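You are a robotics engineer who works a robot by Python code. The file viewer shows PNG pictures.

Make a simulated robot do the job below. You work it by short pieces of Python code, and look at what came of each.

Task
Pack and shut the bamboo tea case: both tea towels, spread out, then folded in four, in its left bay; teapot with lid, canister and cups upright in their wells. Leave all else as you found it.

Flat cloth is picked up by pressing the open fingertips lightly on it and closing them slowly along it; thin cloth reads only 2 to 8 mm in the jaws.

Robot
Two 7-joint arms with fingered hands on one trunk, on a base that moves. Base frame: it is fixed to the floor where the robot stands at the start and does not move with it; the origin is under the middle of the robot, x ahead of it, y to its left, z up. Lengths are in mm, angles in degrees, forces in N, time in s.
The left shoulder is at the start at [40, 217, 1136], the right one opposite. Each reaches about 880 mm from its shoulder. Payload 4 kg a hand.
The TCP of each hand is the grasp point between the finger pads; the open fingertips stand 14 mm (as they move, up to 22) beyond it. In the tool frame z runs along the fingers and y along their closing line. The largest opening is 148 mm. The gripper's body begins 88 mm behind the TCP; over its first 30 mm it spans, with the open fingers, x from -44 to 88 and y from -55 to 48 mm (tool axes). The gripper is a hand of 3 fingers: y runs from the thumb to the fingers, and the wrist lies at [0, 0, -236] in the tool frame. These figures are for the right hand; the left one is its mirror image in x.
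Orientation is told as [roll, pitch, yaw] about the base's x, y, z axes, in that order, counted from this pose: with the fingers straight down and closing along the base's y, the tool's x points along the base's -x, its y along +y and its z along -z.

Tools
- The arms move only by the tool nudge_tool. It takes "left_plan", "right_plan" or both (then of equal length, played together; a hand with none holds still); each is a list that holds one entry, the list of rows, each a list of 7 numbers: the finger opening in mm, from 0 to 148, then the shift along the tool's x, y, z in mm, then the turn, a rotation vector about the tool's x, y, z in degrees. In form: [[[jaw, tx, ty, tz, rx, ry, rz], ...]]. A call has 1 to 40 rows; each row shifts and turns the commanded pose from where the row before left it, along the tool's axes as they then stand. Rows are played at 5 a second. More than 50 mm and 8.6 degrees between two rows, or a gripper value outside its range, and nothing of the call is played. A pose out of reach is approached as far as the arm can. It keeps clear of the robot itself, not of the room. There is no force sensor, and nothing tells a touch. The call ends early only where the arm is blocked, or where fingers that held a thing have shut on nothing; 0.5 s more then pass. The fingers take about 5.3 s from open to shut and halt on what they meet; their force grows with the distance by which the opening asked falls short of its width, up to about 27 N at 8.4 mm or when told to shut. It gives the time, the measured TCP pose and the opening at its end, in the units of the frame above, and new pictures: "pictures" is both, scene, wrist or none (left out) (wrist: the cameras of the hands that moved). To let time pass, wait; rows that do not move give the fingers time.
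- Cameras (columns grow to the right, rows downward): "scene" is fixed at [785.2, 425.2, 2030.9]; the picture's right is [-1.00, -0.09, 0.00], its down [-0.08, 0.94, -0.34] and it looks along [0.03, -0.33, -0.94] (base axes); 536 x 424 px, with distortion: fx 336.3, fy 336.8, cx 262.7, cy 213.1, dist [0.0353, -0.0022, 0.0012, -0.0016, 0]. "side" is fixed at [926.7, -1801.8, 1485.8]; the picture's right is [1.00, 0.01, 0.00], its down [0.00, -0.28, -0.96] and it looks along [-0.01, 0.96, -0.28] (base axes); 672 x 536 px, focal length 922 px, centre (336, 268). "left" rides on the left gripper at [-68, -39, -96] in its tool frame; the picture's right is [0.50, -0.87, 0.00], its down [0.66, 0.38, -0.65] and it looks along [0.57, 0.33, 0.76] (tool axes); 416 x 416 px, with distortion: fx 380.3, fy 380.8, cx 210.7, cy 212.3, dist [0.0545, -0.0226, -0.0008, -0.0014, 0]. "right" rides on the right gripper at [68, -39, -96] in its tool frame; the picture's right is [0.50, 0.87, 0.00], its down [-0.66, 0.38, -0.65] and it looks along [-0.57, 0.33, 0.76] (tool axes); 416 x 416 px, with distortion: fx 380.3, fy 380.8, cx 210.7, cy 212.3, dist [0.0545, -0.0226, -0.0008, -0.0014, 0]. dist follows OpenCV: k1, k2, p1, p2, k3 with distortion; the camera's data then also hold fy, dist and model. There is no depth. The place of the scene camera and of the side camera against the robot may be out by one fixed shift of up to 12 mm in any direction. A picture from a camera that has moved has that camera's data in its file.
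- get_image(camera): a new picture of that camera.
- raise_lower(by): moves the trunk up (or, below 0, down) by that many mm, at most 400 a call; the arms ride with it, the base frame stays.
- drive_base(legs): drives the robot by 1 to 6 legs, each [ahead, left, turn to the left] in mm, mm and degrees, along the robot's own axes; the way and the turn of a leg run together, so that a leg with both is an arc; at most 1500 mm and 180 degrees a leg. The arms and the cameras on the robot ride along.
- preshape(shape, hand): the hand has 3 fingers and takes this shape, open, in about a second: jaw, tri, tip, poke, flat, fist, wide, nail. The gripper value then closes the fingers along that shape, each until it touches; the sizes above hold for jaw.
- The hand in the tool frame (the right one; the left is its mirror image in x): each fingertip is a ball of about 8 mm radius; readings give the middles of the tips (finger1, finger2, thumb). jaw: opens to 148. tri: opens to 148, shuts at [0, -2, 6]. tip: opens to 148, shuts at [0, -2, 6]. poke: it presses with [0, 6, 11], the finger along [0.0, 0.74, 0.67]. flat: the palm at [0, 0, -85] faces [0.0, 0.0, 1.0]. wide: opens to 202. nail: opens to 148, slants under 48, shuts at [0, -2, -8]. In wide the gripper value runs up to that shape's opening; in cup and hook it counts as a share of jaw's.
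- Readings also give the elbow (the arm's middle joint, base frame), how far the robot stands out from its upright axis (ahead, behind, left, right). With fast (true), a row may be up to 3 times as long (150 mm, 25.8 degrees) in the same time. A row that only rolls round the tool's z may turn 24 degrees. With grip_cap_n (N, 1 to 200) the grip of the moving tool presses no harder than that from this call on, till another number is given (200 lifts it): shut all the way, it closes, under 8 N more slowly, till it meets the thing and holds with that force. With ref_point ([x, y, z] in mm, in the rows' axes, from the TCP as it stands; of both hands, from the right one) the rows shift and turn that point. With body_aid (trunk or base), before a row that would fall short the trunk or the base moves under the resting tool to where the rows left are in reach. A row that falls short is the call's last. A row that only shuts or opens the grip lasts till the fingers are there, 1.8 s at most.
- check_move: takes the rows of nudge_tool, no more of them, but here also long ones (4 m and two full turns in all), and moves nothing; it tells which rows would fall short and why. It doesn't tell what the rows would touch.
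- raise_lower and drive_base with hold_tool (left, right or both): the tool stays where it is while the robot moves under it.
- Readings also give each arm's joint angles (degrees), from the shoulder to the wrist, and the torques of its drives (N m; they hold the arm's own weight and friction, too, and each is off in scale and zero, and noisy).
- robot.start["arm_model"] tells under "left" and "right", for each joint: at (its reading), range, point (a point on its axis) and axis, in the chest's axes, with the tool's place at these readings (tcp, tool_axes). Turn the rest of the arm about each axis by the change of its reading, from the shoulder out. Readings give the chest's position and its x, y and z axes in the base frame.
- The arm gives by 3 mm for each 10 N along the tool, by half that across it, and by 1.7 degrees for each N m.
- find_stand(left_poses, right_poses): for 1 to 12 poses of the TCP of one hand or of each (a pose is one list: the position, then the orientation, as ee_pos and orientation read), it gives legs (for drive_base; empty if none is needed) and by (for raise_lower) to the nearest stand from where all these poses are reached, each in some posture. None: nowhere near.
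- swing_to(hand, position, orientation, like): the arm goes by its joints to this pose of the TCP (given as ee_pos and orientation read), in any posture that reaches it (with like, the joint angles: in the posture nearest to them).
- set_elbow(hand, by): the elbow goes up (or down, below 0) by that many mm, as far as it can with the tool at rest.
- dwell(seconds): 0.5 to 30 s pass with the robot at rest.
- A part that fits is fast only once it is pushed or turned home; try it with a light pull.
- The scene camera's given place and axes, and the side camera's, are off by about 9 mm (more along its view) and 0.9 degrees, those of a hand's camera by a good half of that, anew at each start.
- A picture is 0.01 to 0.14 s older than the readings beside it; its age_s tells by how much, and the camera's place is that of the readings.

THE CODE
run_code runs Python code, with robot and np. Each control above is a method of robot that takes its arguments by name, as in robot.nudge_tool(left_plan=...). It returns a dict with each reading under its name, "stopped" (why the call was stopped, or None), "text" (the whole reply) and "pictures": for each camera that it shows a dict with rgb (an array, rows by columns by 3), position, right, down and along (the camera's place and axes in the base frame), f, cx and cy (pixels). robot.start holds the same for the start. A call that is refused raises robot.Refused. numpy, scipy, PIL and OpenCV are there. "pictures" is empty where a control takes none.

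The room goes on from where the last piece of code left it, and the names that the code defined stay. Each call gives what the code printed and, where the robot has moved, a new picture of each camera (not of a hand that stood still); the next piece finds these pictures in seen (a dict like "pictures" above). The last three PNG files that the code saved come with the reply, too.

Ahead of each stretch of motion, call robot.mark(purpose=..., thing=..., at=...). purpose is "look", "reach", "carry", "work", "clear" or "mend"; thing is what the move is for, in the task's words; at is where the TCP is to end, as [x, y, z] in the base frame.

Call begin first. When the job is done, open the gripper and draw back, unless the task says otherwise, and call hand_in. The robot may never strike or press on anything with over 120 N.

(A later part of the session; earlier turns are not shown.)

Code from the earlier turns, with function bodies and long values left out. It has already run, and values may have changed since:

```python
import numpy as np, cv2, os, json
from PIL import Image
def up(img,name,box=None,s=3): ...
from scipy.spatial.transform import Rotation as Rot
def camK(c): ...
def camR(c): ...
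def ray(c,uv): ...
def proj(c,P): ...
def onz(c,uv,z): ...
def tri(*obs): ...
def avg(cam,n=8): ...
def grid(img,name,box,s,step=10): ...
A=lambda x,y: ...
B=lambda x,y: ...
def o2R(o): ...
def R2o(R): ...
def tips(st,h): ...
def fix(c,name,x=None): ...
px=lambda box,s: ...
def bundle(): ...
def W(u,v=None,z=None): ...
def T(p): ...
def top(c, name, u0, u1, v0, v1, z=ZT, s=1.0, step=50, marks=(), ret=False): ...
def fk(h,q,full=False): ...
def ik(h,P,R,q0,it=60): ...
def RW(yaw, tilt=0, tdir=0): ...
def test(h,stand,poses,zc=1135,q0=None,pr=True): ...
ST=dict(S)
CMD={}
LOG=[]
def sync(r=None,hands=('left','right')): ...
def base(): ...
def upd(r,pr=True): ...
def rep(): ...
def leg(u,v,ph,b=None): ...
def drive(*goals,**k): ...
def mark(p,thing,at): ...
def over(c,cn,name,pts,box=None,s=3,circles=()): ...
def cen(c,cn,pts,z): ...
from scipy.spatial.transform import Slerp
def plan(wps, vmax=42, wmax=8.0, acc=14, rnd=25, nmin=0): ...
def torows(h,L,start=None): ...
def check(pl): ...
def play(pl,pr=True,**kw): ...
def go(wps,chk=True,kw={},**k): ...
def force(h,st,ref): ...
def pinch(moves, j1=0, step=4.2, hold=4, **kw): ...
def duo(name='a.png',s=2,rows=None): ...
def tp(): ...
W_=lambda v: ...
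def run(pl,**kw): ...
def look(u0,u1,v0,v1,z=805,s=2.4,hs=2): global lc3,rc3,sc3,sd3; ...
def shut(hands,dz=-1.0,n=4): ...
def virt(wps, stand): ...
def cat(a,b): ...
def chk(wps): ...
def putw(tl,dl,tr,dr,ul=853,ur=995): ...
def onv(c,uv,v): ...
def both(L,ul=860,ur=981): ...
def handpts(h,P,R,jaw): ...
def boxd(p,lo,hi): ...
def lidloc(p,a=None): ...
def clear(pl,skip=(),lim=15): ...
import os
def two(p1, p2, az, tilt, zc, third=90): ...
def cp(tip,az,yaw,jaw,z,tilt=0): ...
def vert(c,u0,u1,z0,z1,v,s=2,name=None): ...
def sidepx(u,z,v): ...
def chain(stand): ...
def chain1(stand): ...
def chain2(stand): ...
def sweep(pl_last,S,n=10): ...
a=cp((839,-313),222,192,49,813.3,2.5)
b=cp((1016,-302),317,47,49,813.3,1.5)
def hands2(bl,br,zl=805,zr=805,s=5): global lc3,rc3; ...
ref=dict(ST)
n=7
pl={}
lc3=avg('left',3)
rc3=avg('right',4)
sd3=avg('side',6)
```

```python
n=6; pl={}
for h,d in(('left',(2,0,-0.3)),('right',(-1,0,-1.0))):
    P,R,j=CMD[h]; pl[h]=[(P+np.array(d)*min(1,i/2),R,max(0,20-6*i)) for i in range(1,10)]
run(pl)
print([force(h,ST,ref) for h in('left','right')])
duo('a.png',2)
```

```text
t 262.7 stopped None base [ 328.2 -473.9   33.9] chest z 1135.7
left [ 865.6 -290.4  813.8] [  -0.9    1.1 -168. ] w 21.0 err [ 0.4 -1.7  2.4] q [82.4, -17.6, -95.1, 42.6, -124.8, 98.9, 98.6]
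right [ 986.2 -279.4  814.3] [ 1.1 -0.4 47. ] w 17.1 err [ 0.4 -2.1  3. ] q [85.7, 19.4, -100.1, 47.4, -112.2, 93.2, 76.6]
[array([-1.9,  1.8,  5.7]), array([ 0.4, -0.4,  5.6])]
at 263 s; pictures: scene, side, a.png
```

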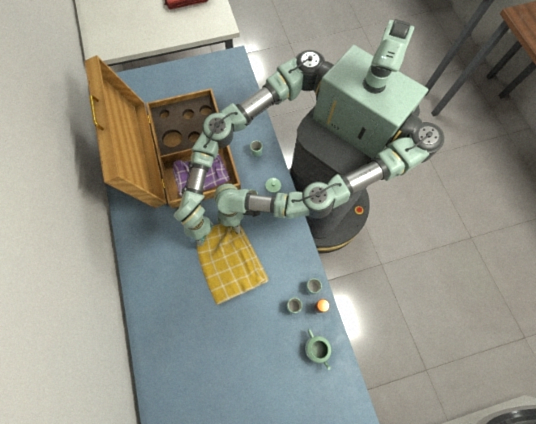

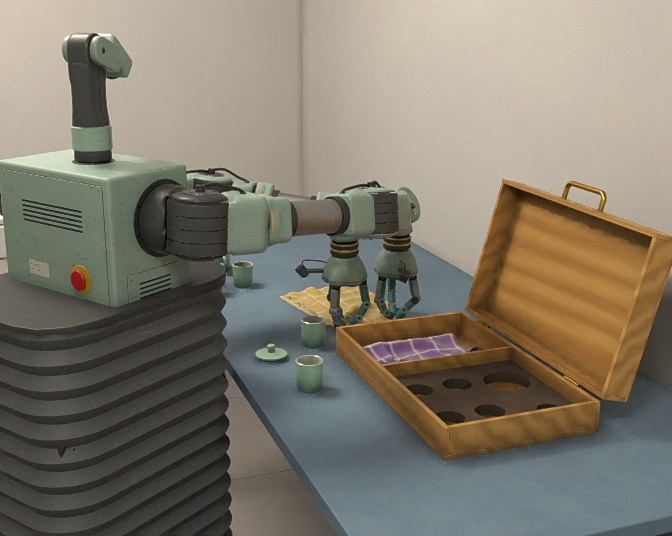

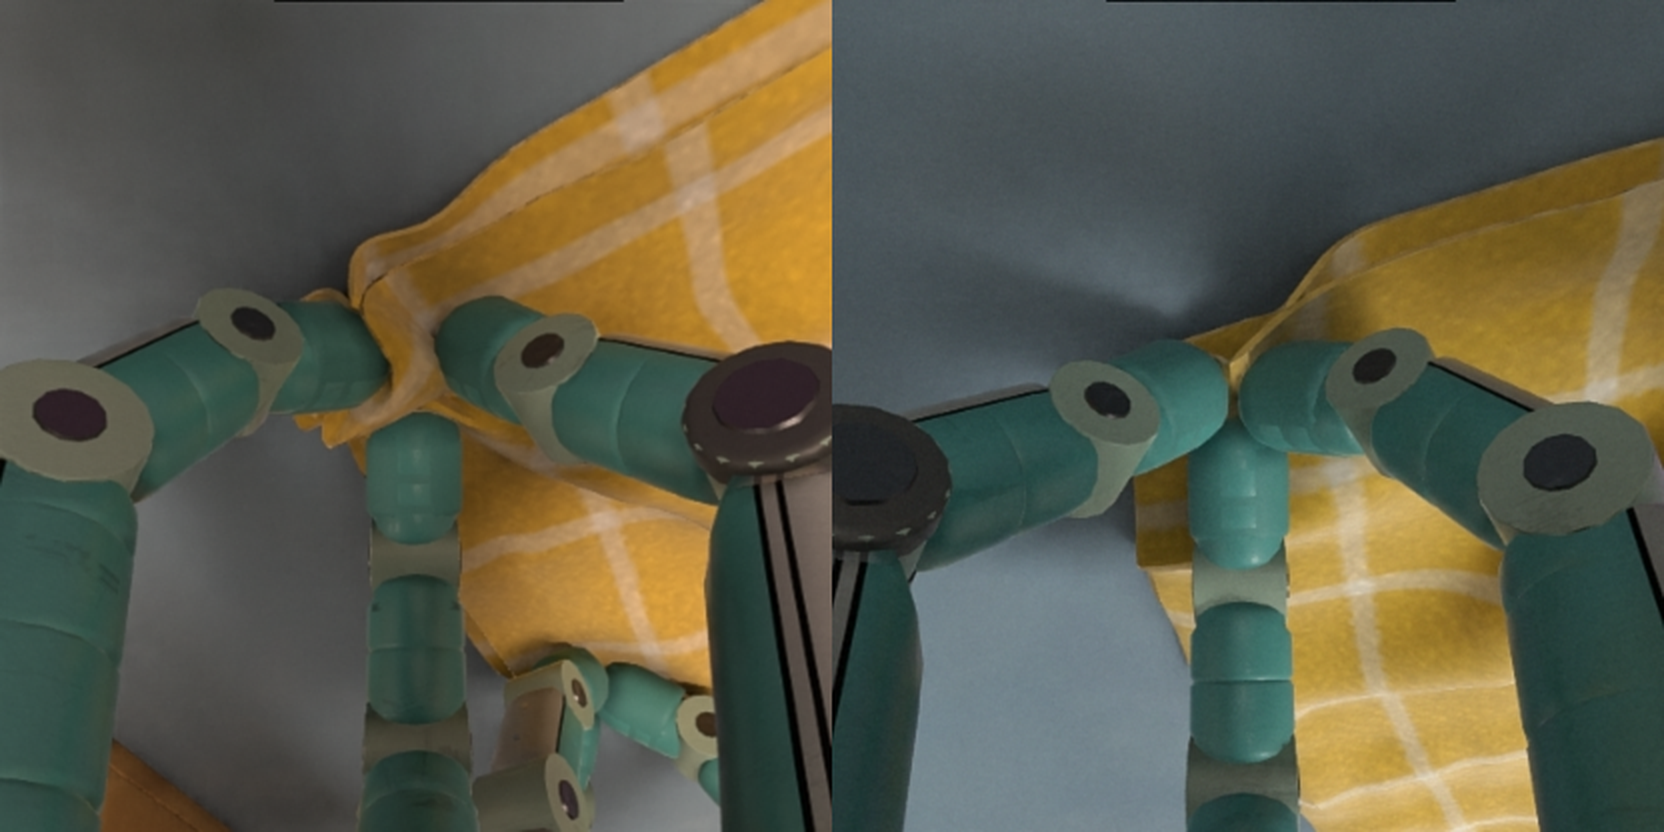

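```python
pl={h:[tuple(CMD[h])]*3 for h in('left','right')}
p2=plan({'left':[(CMD['left'][0]+[1,3,20],),(CMD['left'][0]+[2,8,50],RW(190,5,10))],'right':[(CMD['right'][0]+[-1,3,20],),(CMD['right'][0]+[-2,8,50],RW(48,2,80))]},vmax=14,acc=4,rnd=5)
pl={h:pl[h]+p2[h] for h in pl}
run(pl,grip_cap_n=9)
duo('a.png',2); sd3=avg('side',3); up(sd3['rgb'],'c.png',(290,240,450,340),8)
```

```text
t 265.3 stopped None base [ 328.2 -473.9   33.9] chest z 1135.6
left [ 867.8 -282.5  861.2] [-1.0e-01  5.0e+00 -1.7e+02] w 12.9 err [ 0.7 -1.7 -0.2] q [87.2, -12.3, -93.0, 54.1, -125.0, 99.3, 102.4]
right [ 984.  -271.8  861.2] [ 1.  -1.8 47.9] w 9.1 err [ 0.3 -2.4 -0.1] q [90.6, 20.8, -100.2, 52.4, -112.3, 96.1, 77.9]
at 265 s; pictures: scene, right, left, side, a.png, c.png
```

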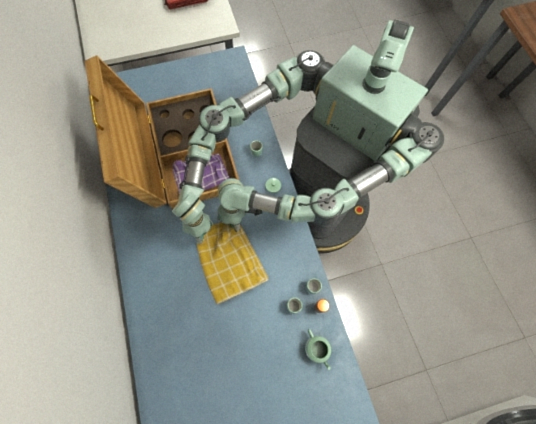

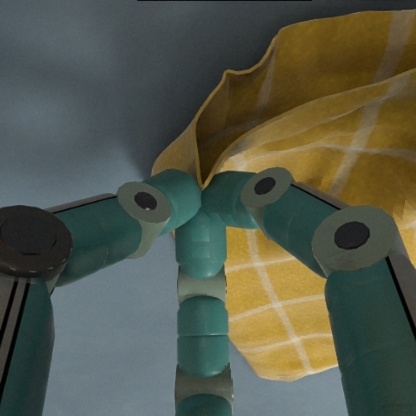

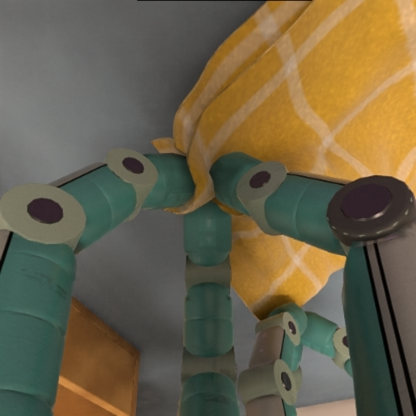

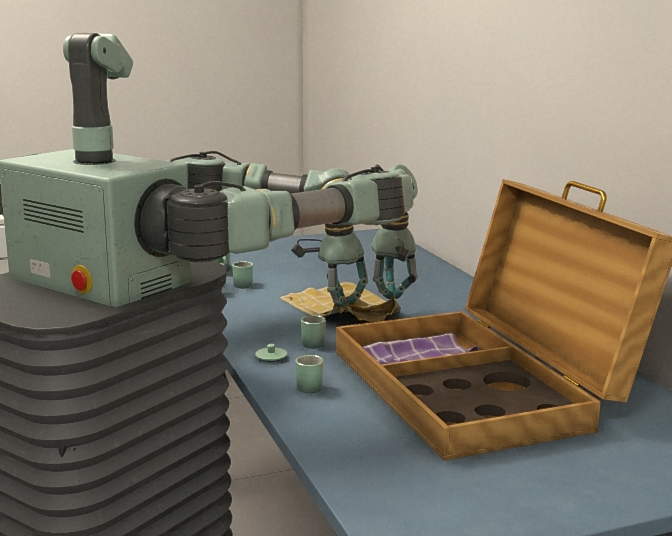

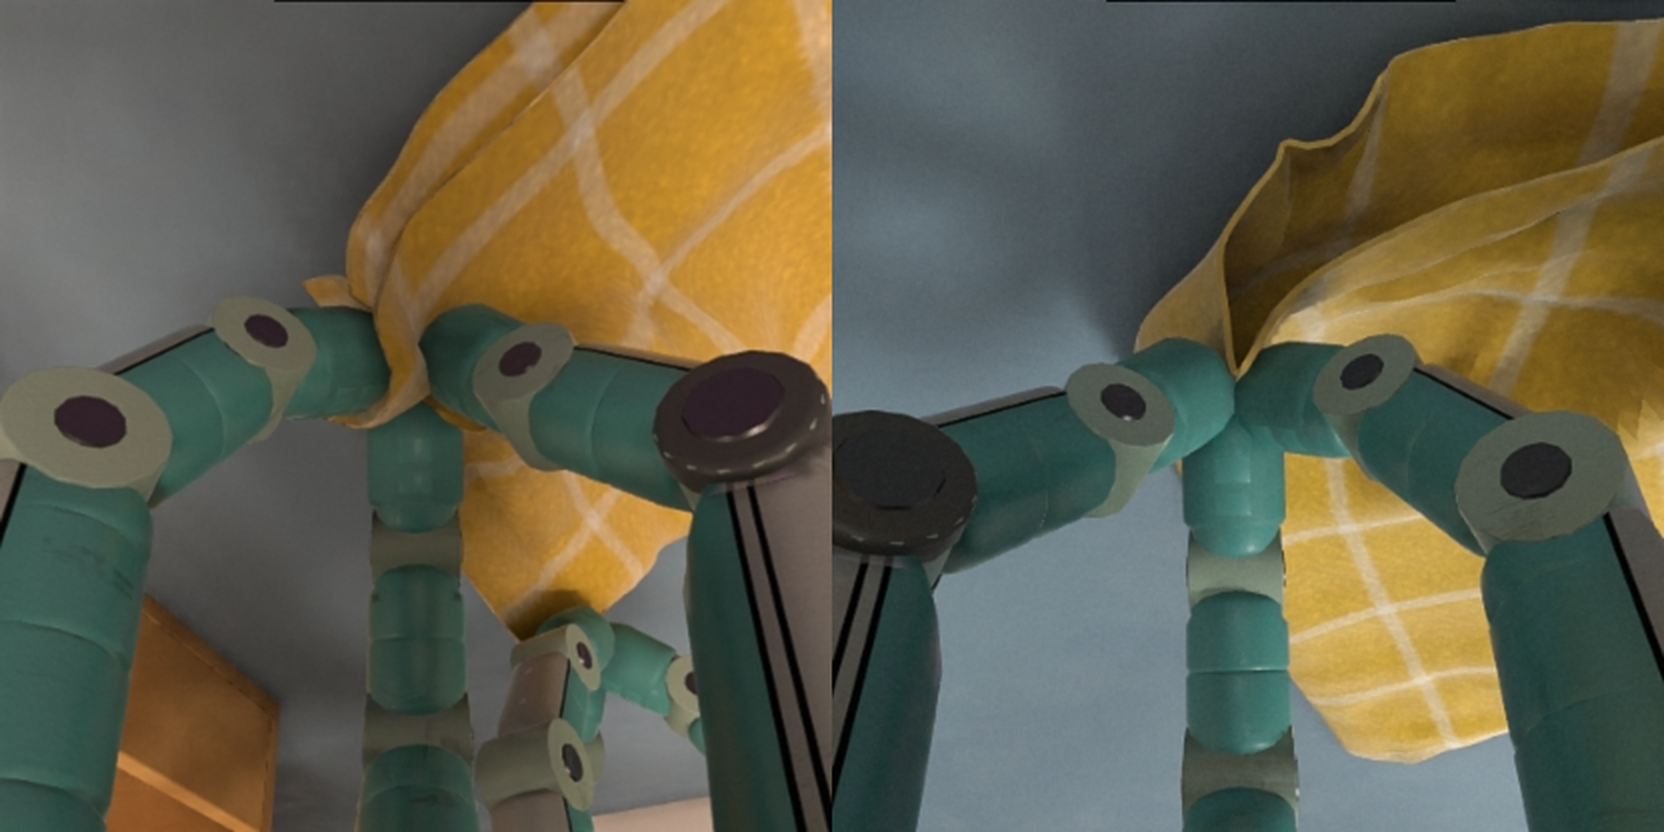

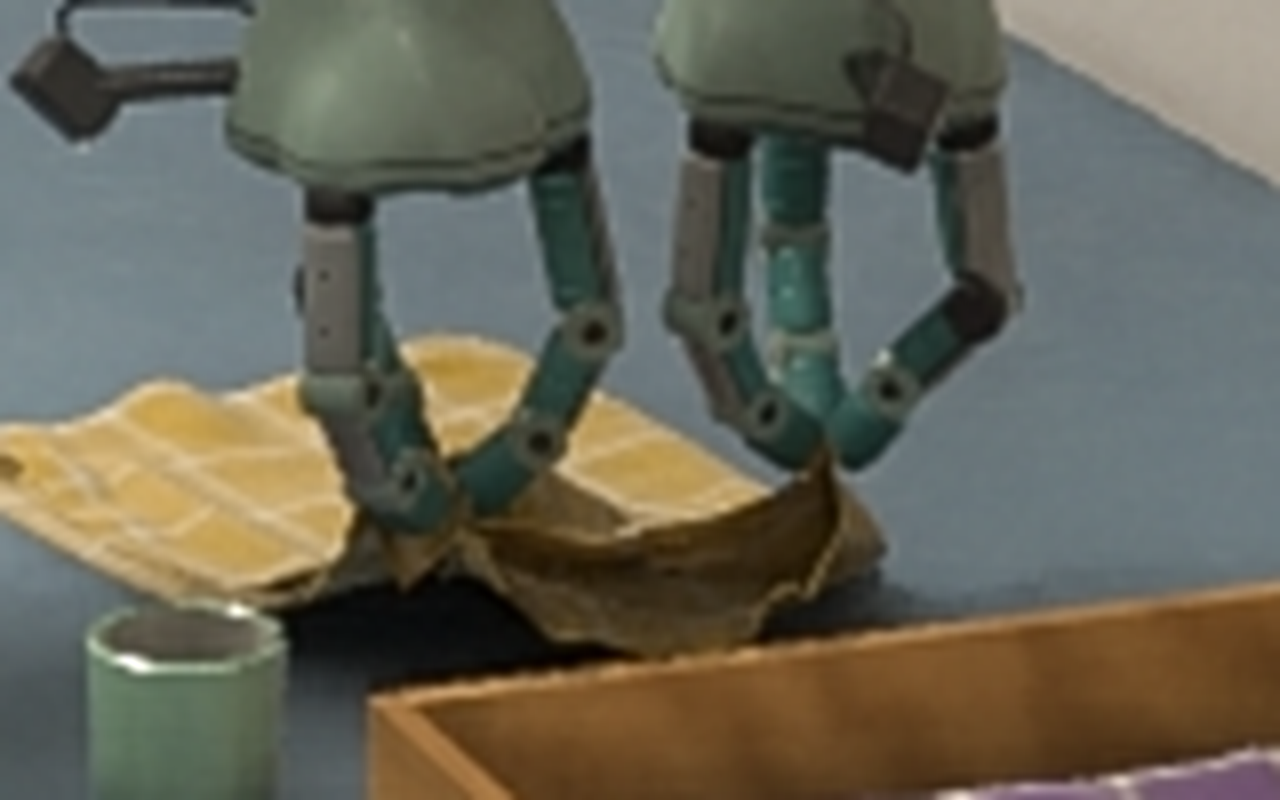

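```python
S2=(345,-500,0)
LB=RW(178,22,-45); RB=RW(55,20,35)
pre=virt({'left':[((864,-585,1180),LB)],'right':[((981,-585,1180),RB)]},S2)
print(pre['left'][0][0],pre['right'][0][0])
def mixR(A,B,t): return Slerp([0,1],Rot.from_matrix([A,B]))(t).as_matrix()
w={'left':[((860,-255,960),mixR(CMD['left'][1],pre['left'][0][1],.3)),((835,-245,1080),mixR(CMD['left'][1],pre['left'][0][1],.7)),pre['left'][0]],
   'right':[((972,-228,960),mixR(CMD['right'][1],pre['right'][0][1],.3)),((940,-195,1080),mixR(CMD['right'][1],pre['right'][0][1],.7)),pre['right'][0]]}
pl=plan(w,vmax=30,acc=7,rnd=20); print(check(pl)[:400]); print(len(pl['left']),np.round([np.linalg.norm(x[0]-y[0]) for x,y in zip(pl['left'],pl['right'])]))
sw=sweep({h:pl[h][-1] for h in pl},S2); print(clear(sw,lim=60),sw['right'][-1][0])
```

```text
[ 806.19818106 -254.55859034 1180.        ] [ 903.25263468 -189.21769173 1180.        ]
every row is in reach
left fingertips at the last pose, as now bent (base frame): [[845.0, 51.0, 1175.0], [854.0, 67.0, 1180.0], [837.0, 69.0, 1174.0]]
right fingertips at the last pose, as now bent (base frame): [[908.0, 153.0, 1174.0], [906.0, 163.0, 1180.0], [919.0, 163.0, 1178.0]]
15 [117. 117. 116. 116. 115. 115. 115. 115. 116. 116. 116. 116. 117. 117.
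 117.]
{} [ 981. -585. 1180.]
at 265 s; pictures: scene, side
```

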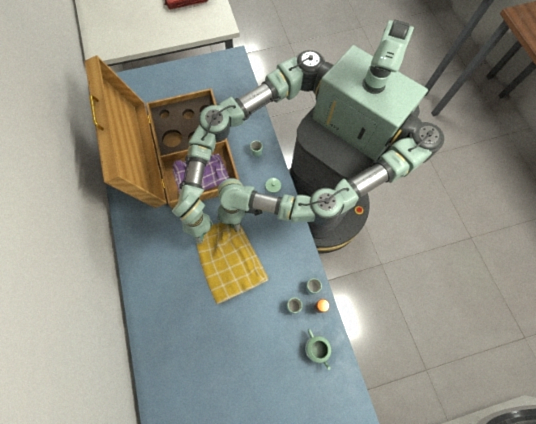

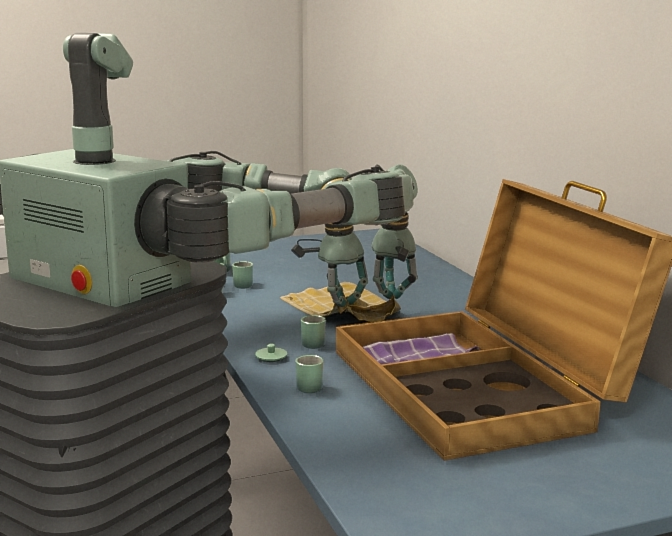

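```python
mark('carry','yellow tea towel',(981,-585,1180))
run(pl)
duo('a.png',2); sd3=avg('side',3); up(sd3['rgb'],'c.png',(200,90,460,350),4)
```

```text
t 269.5 stopped None base [ 328.2 -473.9   33.9] chest z 1135.7
left [ 806.1 -256.7 1179.8] [  15.2   15.8 -145.8] w 12.9 err [-0.1 -2.2 -0.2] q [113.3, 5.2, -73.7, 77.5, -120.2, 114.4, 127.2]
right [ 903.3 -191.5 1179.9] [ -7.  -18.6  90.1] w 8.0 err [ 0.1 -2.2 -0.1] q [119.3, 16.7, -94.6, 58.3, -104.7, 106.6, 44.6]
at 270 s; pictures: scene, right, left, side, a.png, c.png
```

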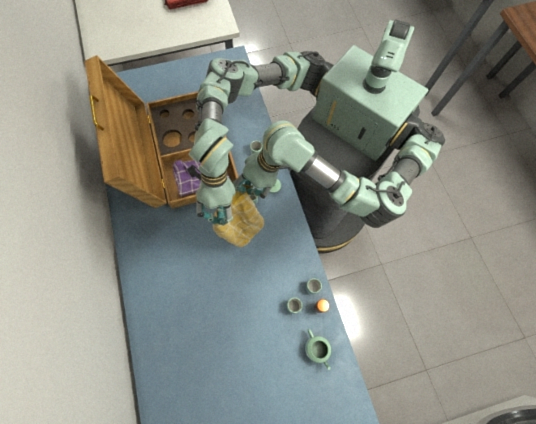

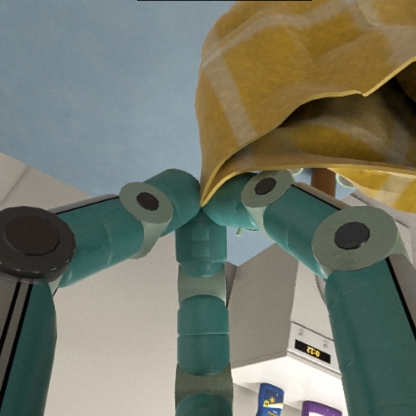

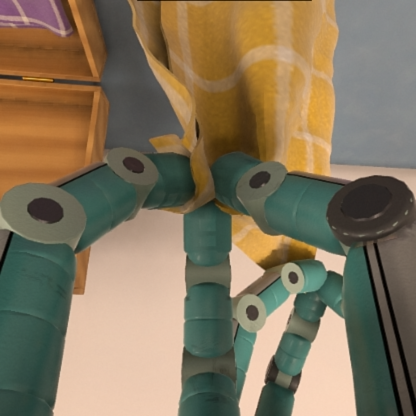

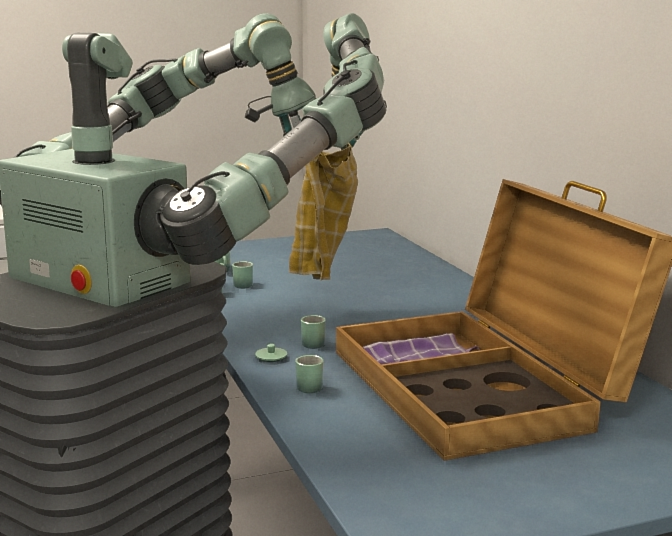

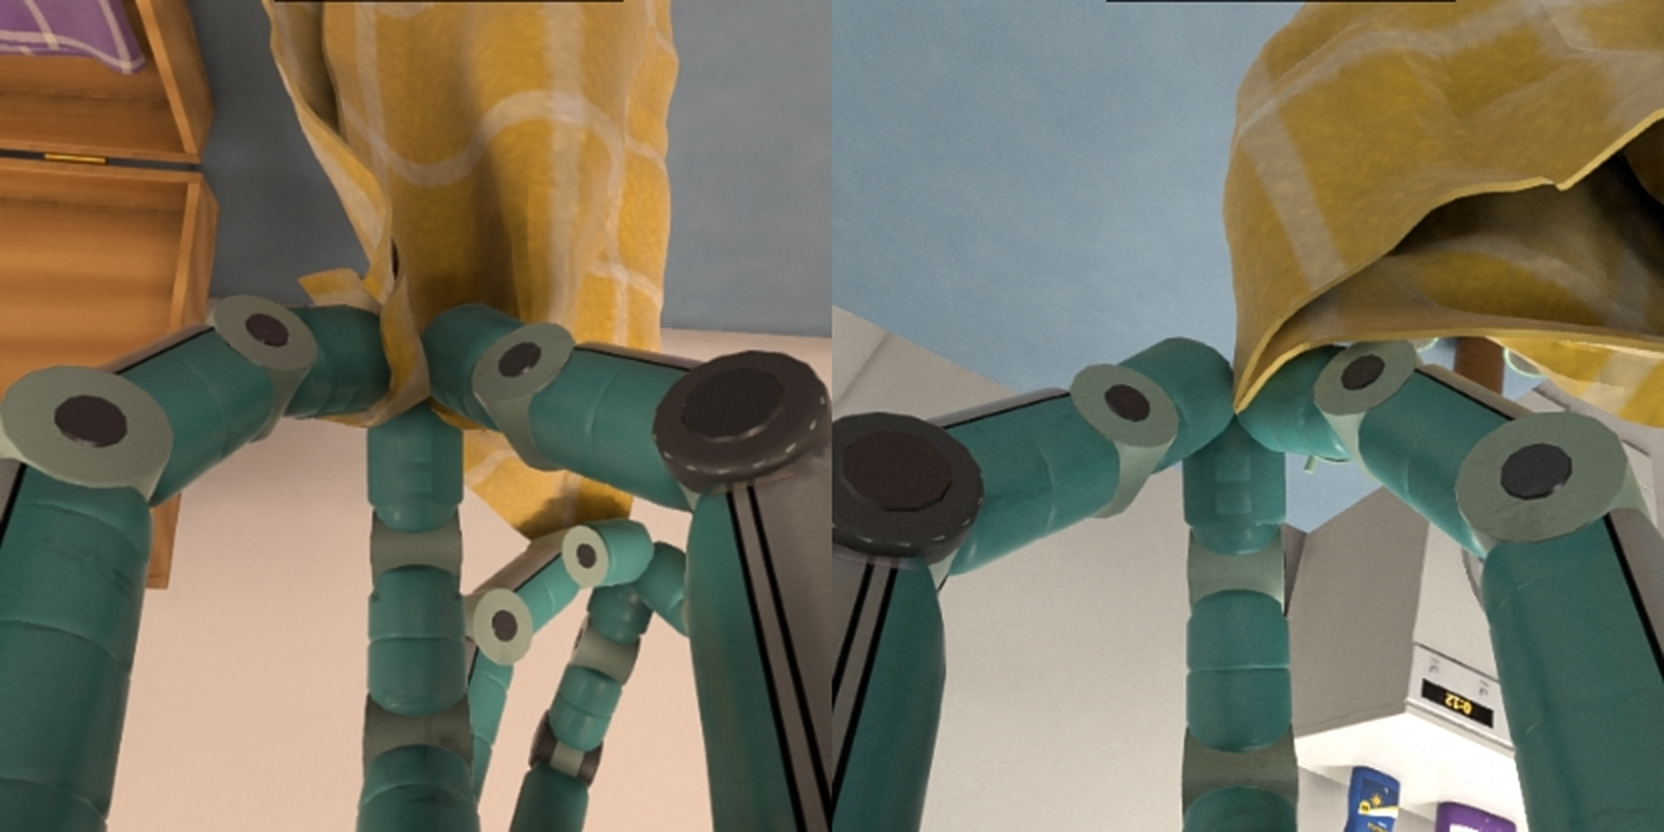

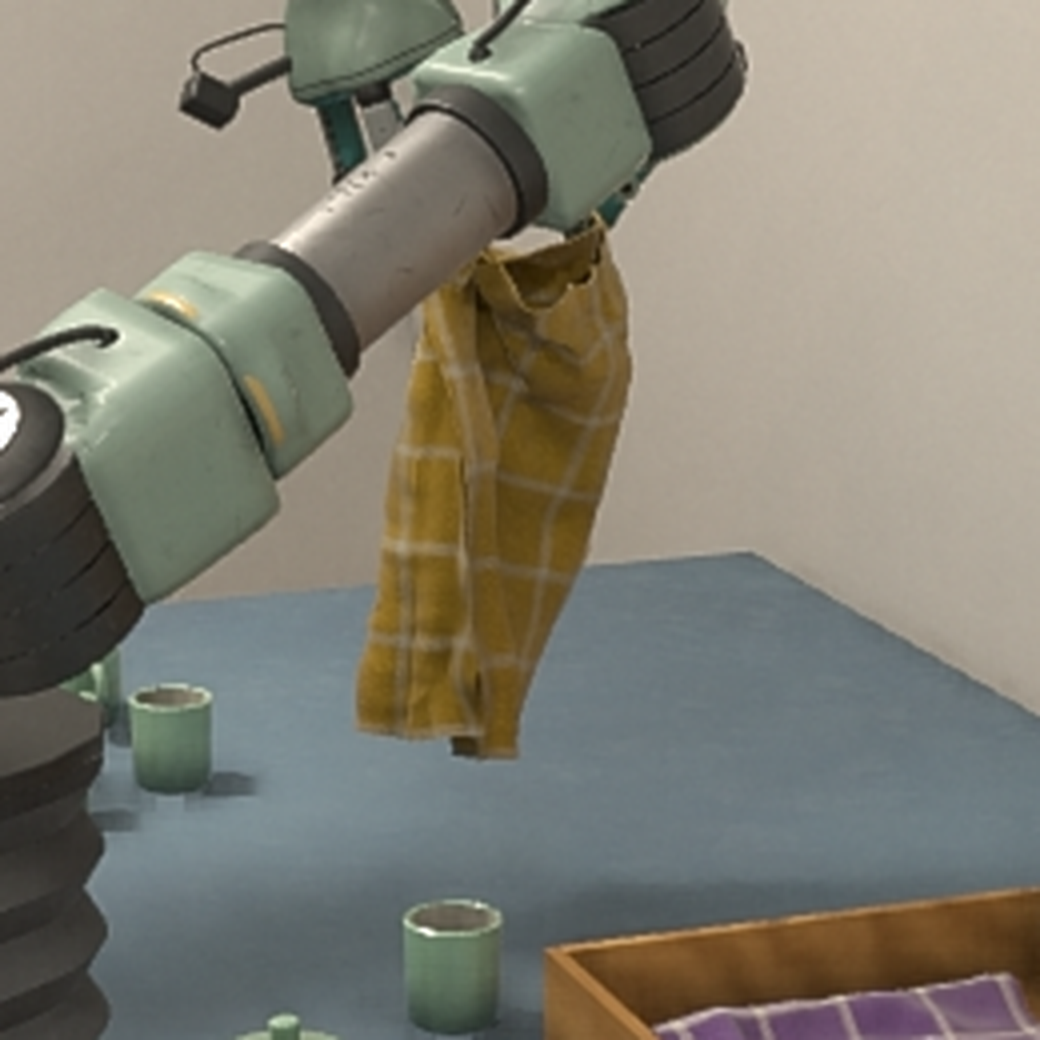

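```python
sc3=avg('scene',6); sd3=avg('side',6)
up(sc3['rgb'],'a.png',(185,165,285,260),10); up(sd3['rgb'],'c.png',(275,135,375,290),7)
```

```text
at 271 s; pictures: a.png, c.png
```

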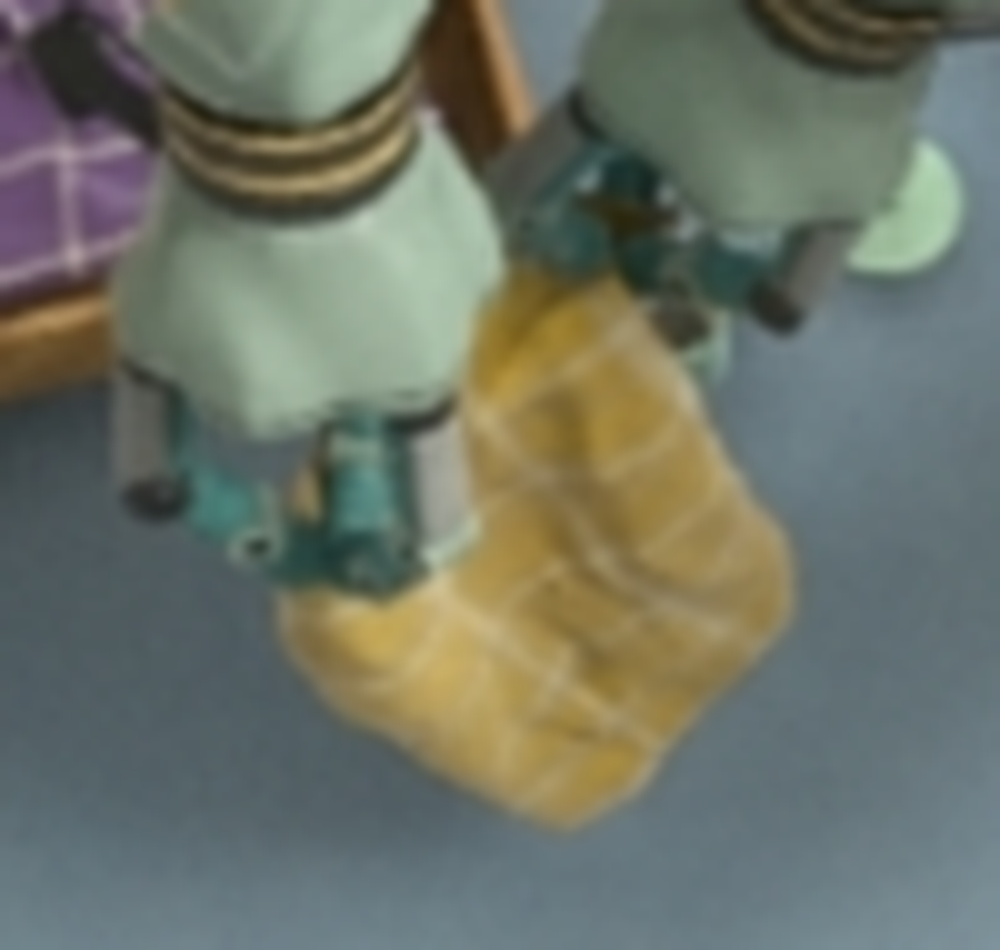

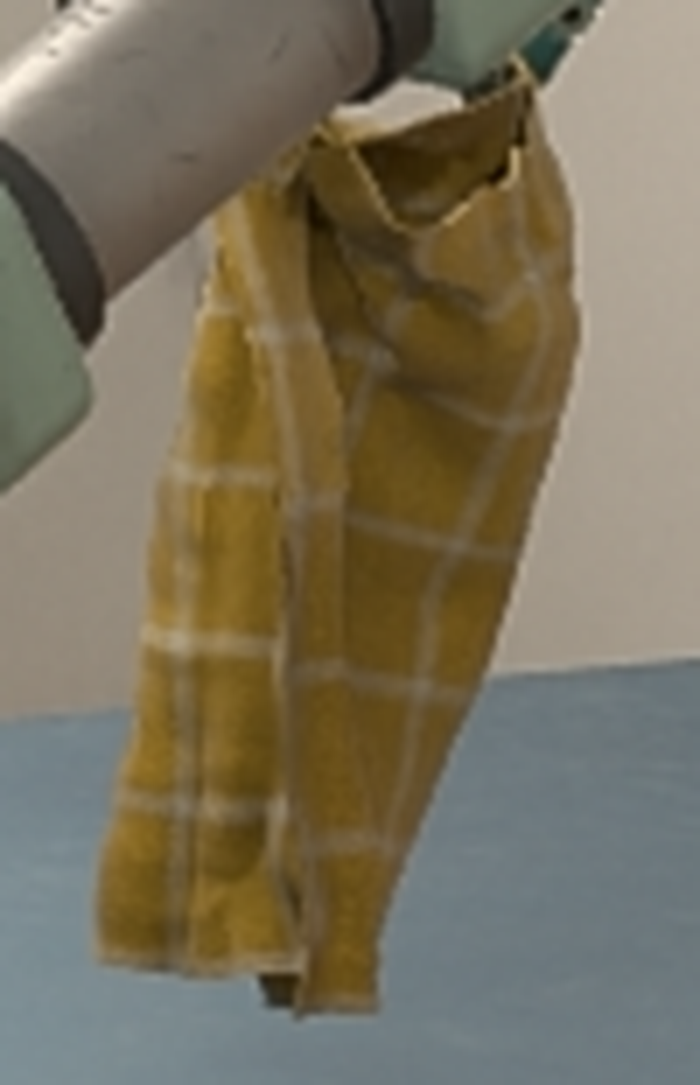

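```python
s_=fix(sd3,'side'); c_=fix(sc3,'scene')
SP={'Acorner':(100,955),'Aend':(300,975),'B1':(300,1015),'B2':(378,1010),'B0':(262,985)}
CP={'a':(792,590),'b':(760,650),'f':(570,830),'g':(650,770)}
for k,p in SP.items():
    for m,q in CP.items():
        P,e=tri((s_,(275+p[0]/7-.5,135+p[1]/7-.5)),(c_,(185+q[0]/10-.5,165+q[1]/10-.5)))
        print(k,m,T(P).round(),np.round(np.abs(e).max(),1))
    d=ray(s_,(275+p[0]/7-.5,135+p[1]/7-.5)); o=np.array(s_['position'])
    print('   ray at z:',[T(o+d*(z-o[2])/d[2]).round().tolist() for z in(880,890,900,910,920)])
```

```text
Acorner a [ 763. -224.  915.] 0.5
Acorner b [ 774. -206.  909.] 2.0
Acorner f [ 824. -157.  892.] 16.4
Acorner g [ 805. -173.  897.] 10.4
   ray at z: [[799.0, -114.0, 880.0], [789.0, -145.0, 890.0], [779.0, -177.0, 900.0], [769.0, -208.0, 910.0], [759.0, -240.0, 920.0]]
Aend a [ 791. -236.  909.] 14.8
Aend b [ 803. -218.  903.] 12.3
Aend f [ 854. -169.  884.] 2.3
Aend g [ 834. -185.  890.] 3.8
   ray at z: [[853.0, -156.0, 880.0], [842.0, -187.0, 890.0], [831.0, -218.0, 900.0], [820.0, -249.0, 910.0], [809.0, -279.0, 920.0]]
B1 a [ 790. -239.  897.] 14.8
B1 b [ 802. -221.  891.] 12.2
B1 f [ 853. -172.  872.] 2.5
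B1 g [ 833. -188.  878.] 3.6
   ray at z: [[838.0, -197.0, 880.0], [828.0, -227.0, 890.0], [817.0, -257.0, 900.0], [806.0, -287.0, 910.0], [795.0, -317.0, 920.0]]
B2 a [ 801. -243.  899.] 20.3
B2 b [ 813. -225.  892.] 17.8
B2 f [ 865. -176.  872.] 3.1
B2 g [ 845. -192.  879.] 9.2
   ray at z: [[863.0, -200.0, 880.0], [852.0, -230.0, 890.0], [841.0, -260.0, 900.0], [830.0, -290.0, 910.0], [818.0, -320.0, 920.0]]
B0 a [ 785. -234.  906.] 12.1
B0 b [ 797. -217.  900.] 9.5
B0 f [ 848. -168.  881.] 5.0
B0 g [ 828. -183.  887.] 1.0
   ray at z: [[838.0, -163.0, 880.0], [827.0, -193.0, 890.0], [816.0, -224.0, 900.0], [805.0, -254.0, 910.0], [795.0, -285.0, 920.0]]
at 271 s; pictures: none, as the robot has not moved
```

```python
import glob
print([(i,round(LOG[i].get('time',LOG[i].get('t',0)),1)) for i in range(30,38)], list(LOG[0].keys())[:8])
fs=sorted(glob.glob('pics/*_side.png'),key=lambda f:int(os.path.basename(f).split('_')[0]))
def purp(f):
    im=np.array(Image.open(f).convert('RGB')).astype(int)[150:290,250:520]
    return int(((im[...,0]-im[...,1]>14)&(im[...,2]-im[...,1]>12)).sum())
L_=[(os.path.basename(f)[:-9],purp(f)) for f in fs]; print([x for x in L_ if x[1]>300])
```

```text
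[(30, 107.1), (31, 109.5), (32, 114.2), (33, 118.0), (34, 126.7), (35, 129.7), (36, 135.4), (37, 139.2)] ['stopped', 'text', 't', 'left_ee_pos', 'left_orientation', 'left_width', 'left_shape', 'left_fingertips']
[('191', 2763), ('192', 2765), ('238', 3527), ('239', 3492), ('331', 5771), ('332', 5797), ('333', 5822), ('340', 5387), ('346', 5198), ('347', 5163), ('348', 5188), ('349', 5155), ('350', 5168), ('351', 5189)]
at 271 s; pictures: none, as the robot has not moved
```

```python
print([os.path.basename(f) for f in sorted(glob.glob('pics/3[3-5]*_*.png'))])
ims_=[np.array(Image.open('pics/%s_side.png'%k).convert('RGB'))[120:370,270:520] for k in('333','340','351')]
up(np.hstack(ims_),'a.png',None,2.4)
fs2=[f for f in sorted(glob.glob('pics/3[3-5]*_scene.png'))]
ims_=[np.array(Image.open(f).convert('RGB'))[90:270,130:310] for f in (fs2[0],fs2[len(fs2)//2],fs2[-1])]
up(np.hstack(ims_),'b.png',None,3.4)
```

```text
['330_right.png', '331_side.png', '332_side.png', '333_left.png', '333_right.png', '333_scene.png', '333_side.png', '334_scene.png', '335_scene.png', '336_scene.png', '337_scene.png', '338_scene.png', '339_scene.png', '340_left.png', '340_right.png', '340_scene.png', '340_side.png', '341_scene.png', '342_scene.png', '343_scene.png', '344_scene.png', '345_scene.png', '346_side.png', '347_side.png', '348_side.png', '349_side.png', '350_side.png', '351_side.png', '354_scene.png', '355_scene.png', '356_scene.png', '357_scene.png', '358_scene.png', '359_left.png']
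at 271 s; pictures: a.png, b.png
```

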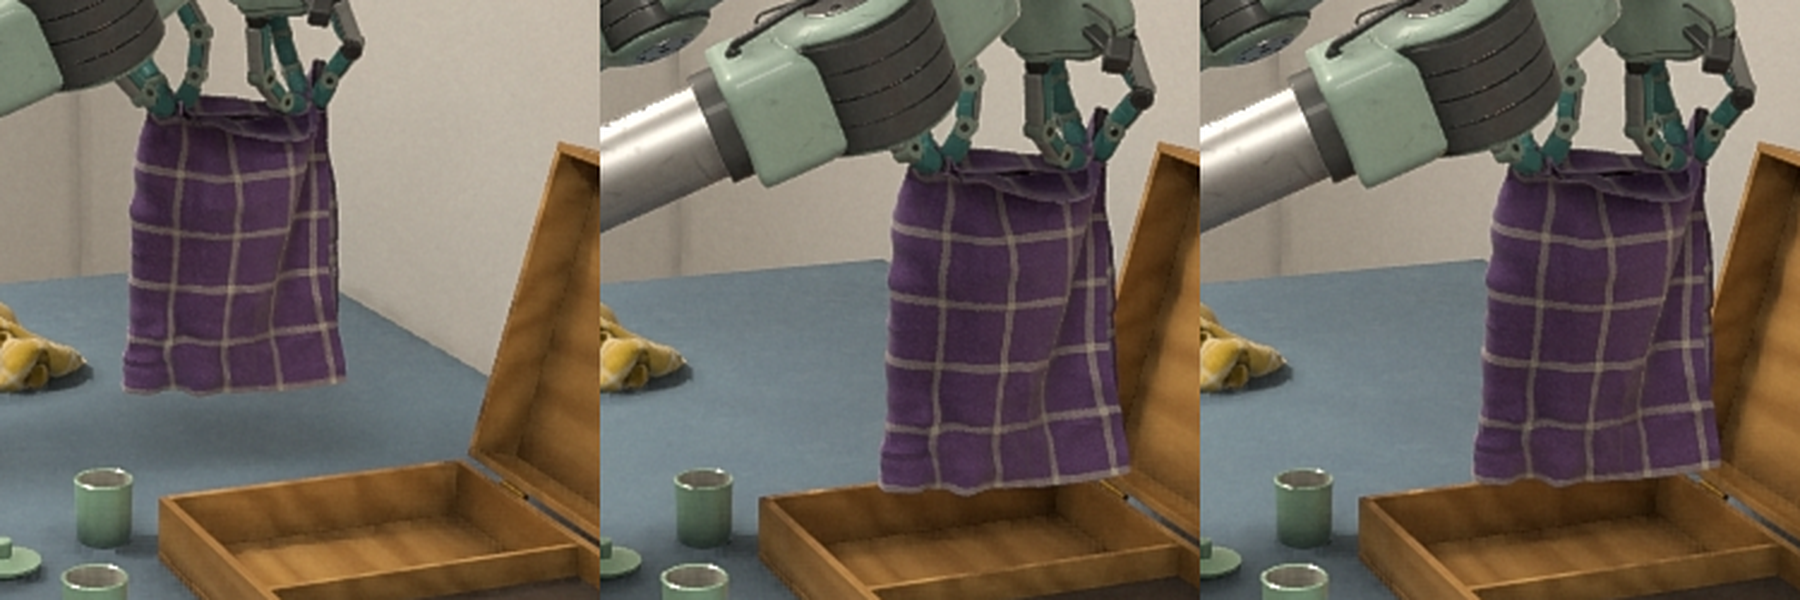

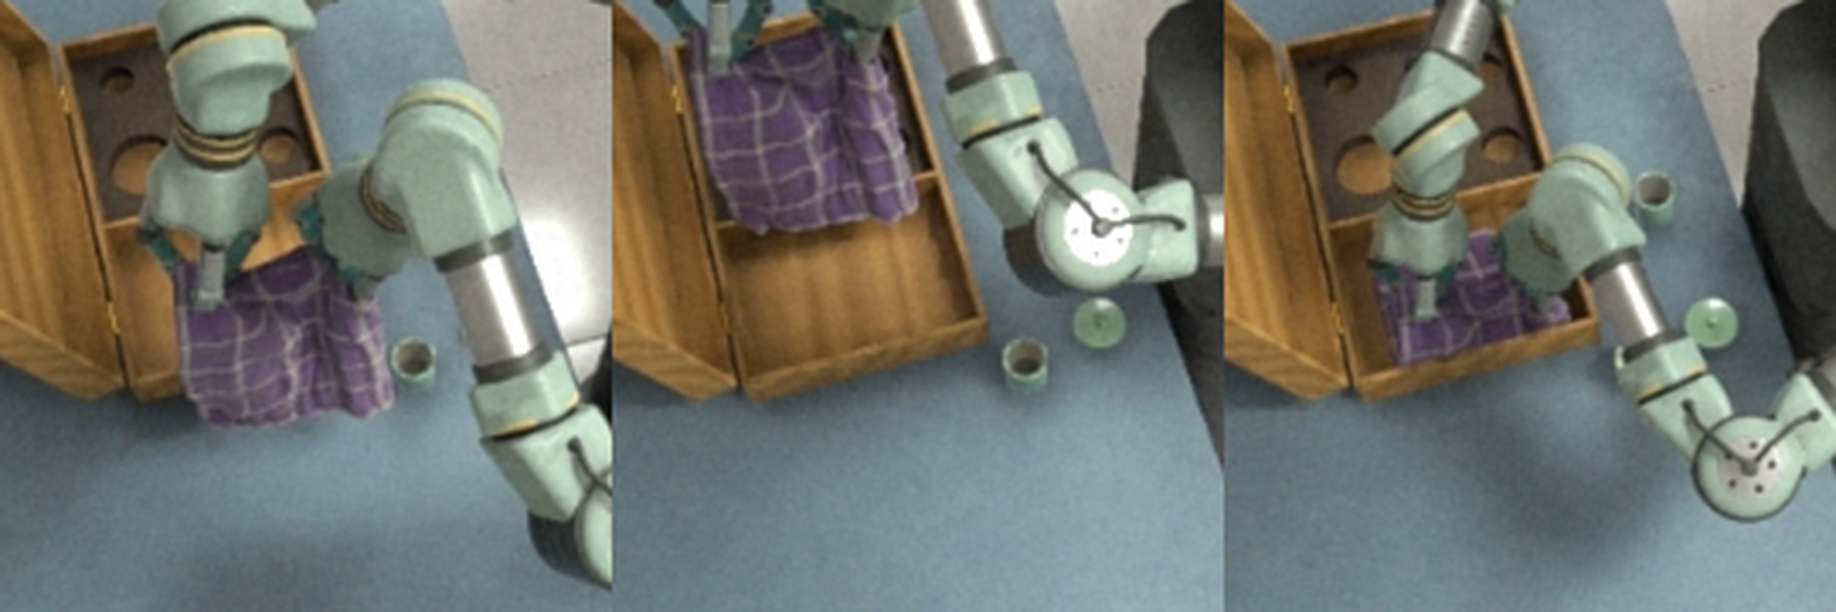

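```python
w={'left':[((820,-120,1150),RW(200,18,-10)),((822,-25,1095),RW(195,16,0)),((824,-45,1060),RW(194,15,0)),((832,-280,868),RW(192,6,10)),((833,-294,850),RW(192,4,20))],
   'right':[((932,-100,1160),RW(72,32,58)),((938,-22,1118),RW(62,42,54)),((940,-42,1085),RW(60,39,54)),((953,-298,870),RW(48,6,70)),((954,-312,850),RW(47,3,80))]}
pl=plan(w,vmax=30,acc=7,rnd=10); print(check(pl)[:600]); print(len(pl['left']),np.round([np.linalg.norm(x[0]-y[0]) for x,y in zip(pl['left'],pl['right'])])); print(clear(pl,lim=30))
```

```text
every row is in reach
left fingertips at the last pose, as now bent (base frame): [[879.0, 27.0, 845.0], [895.0, 38.0, 847.0], [878.0, 44.0, 846.0]]
right fingertips at the last pose, as now bent (base frame): [[996.0, 60.0, 846.0], [1002.0, 69.0, 847.0], [1011.0, 61.0, 846.0]]
25 [116. 115. 114. 113. 113. 114. 115. 116. 117. 118. 119. 119. 119. 119.
 119. 119. 120. 120. 120. 121. 121. 122. 122. 122. 122.]
{}
at 271 s; pictures: scene, side
```

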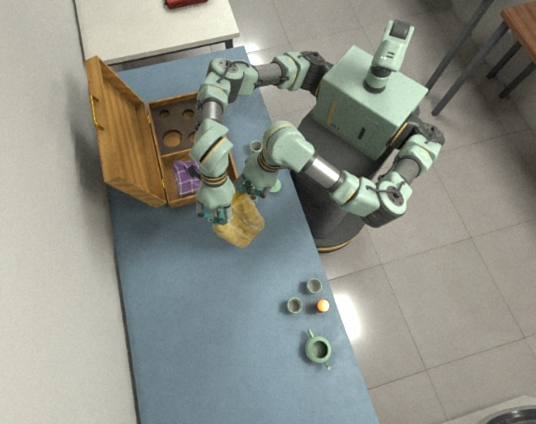

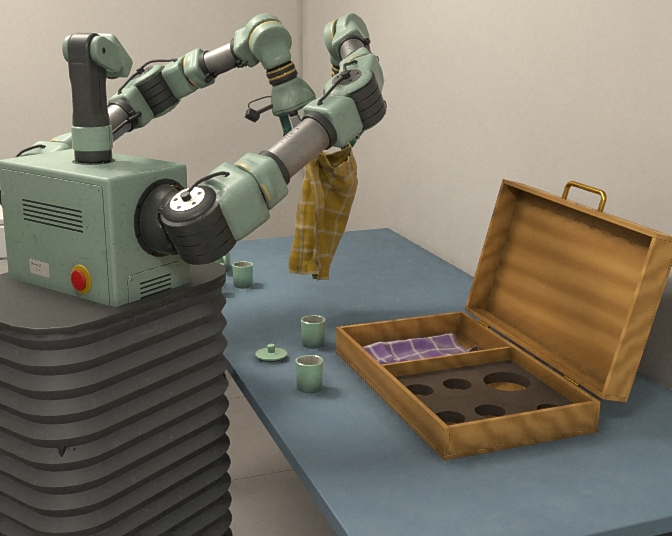

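```python
mark('mend','yellow tea towel, lay flat again',(954,-312,850))
w1={'left':[w['left'][0],((822,-25,1110),RW(195,16,0))],'right':[w['right'][0],((938,-22,1128),RW(62,42,54))]}
run(plan(w1,vmax=30,acc=7,rnd=15))
sd3=avg('side',4); sc3=avg('scene',4)
up(sd3['rgb'],'c.png',(250,130,400,320),6); up(sc3['rgb'],'b.png',(180,220,300,330),8); duo('a.png',2)
```

```text
t 274.8 stopped None base [ 328.2 -473.9   33.9] chest z 1135.7
left [ 821.7  -27.2 1111.4] [   4.1   15.6 -164.4] w 12.9 err [-0.3 -2.2  1.4] q [109.4, 15.7, -87.8, 55.8, -116.7, 110.1, 77.3]
right [ 937.2  -24.3 1128.6] [ -7.4 -41.4  64.9] w 8.0 err [-0.8 -2.3  0.6] q [106.6, 1.1, -88.8, 45.7, -119.5, 76.3, 88.5]
at 276 s; pictures: scene, right, left, side, c.png, b.png, a.png
```

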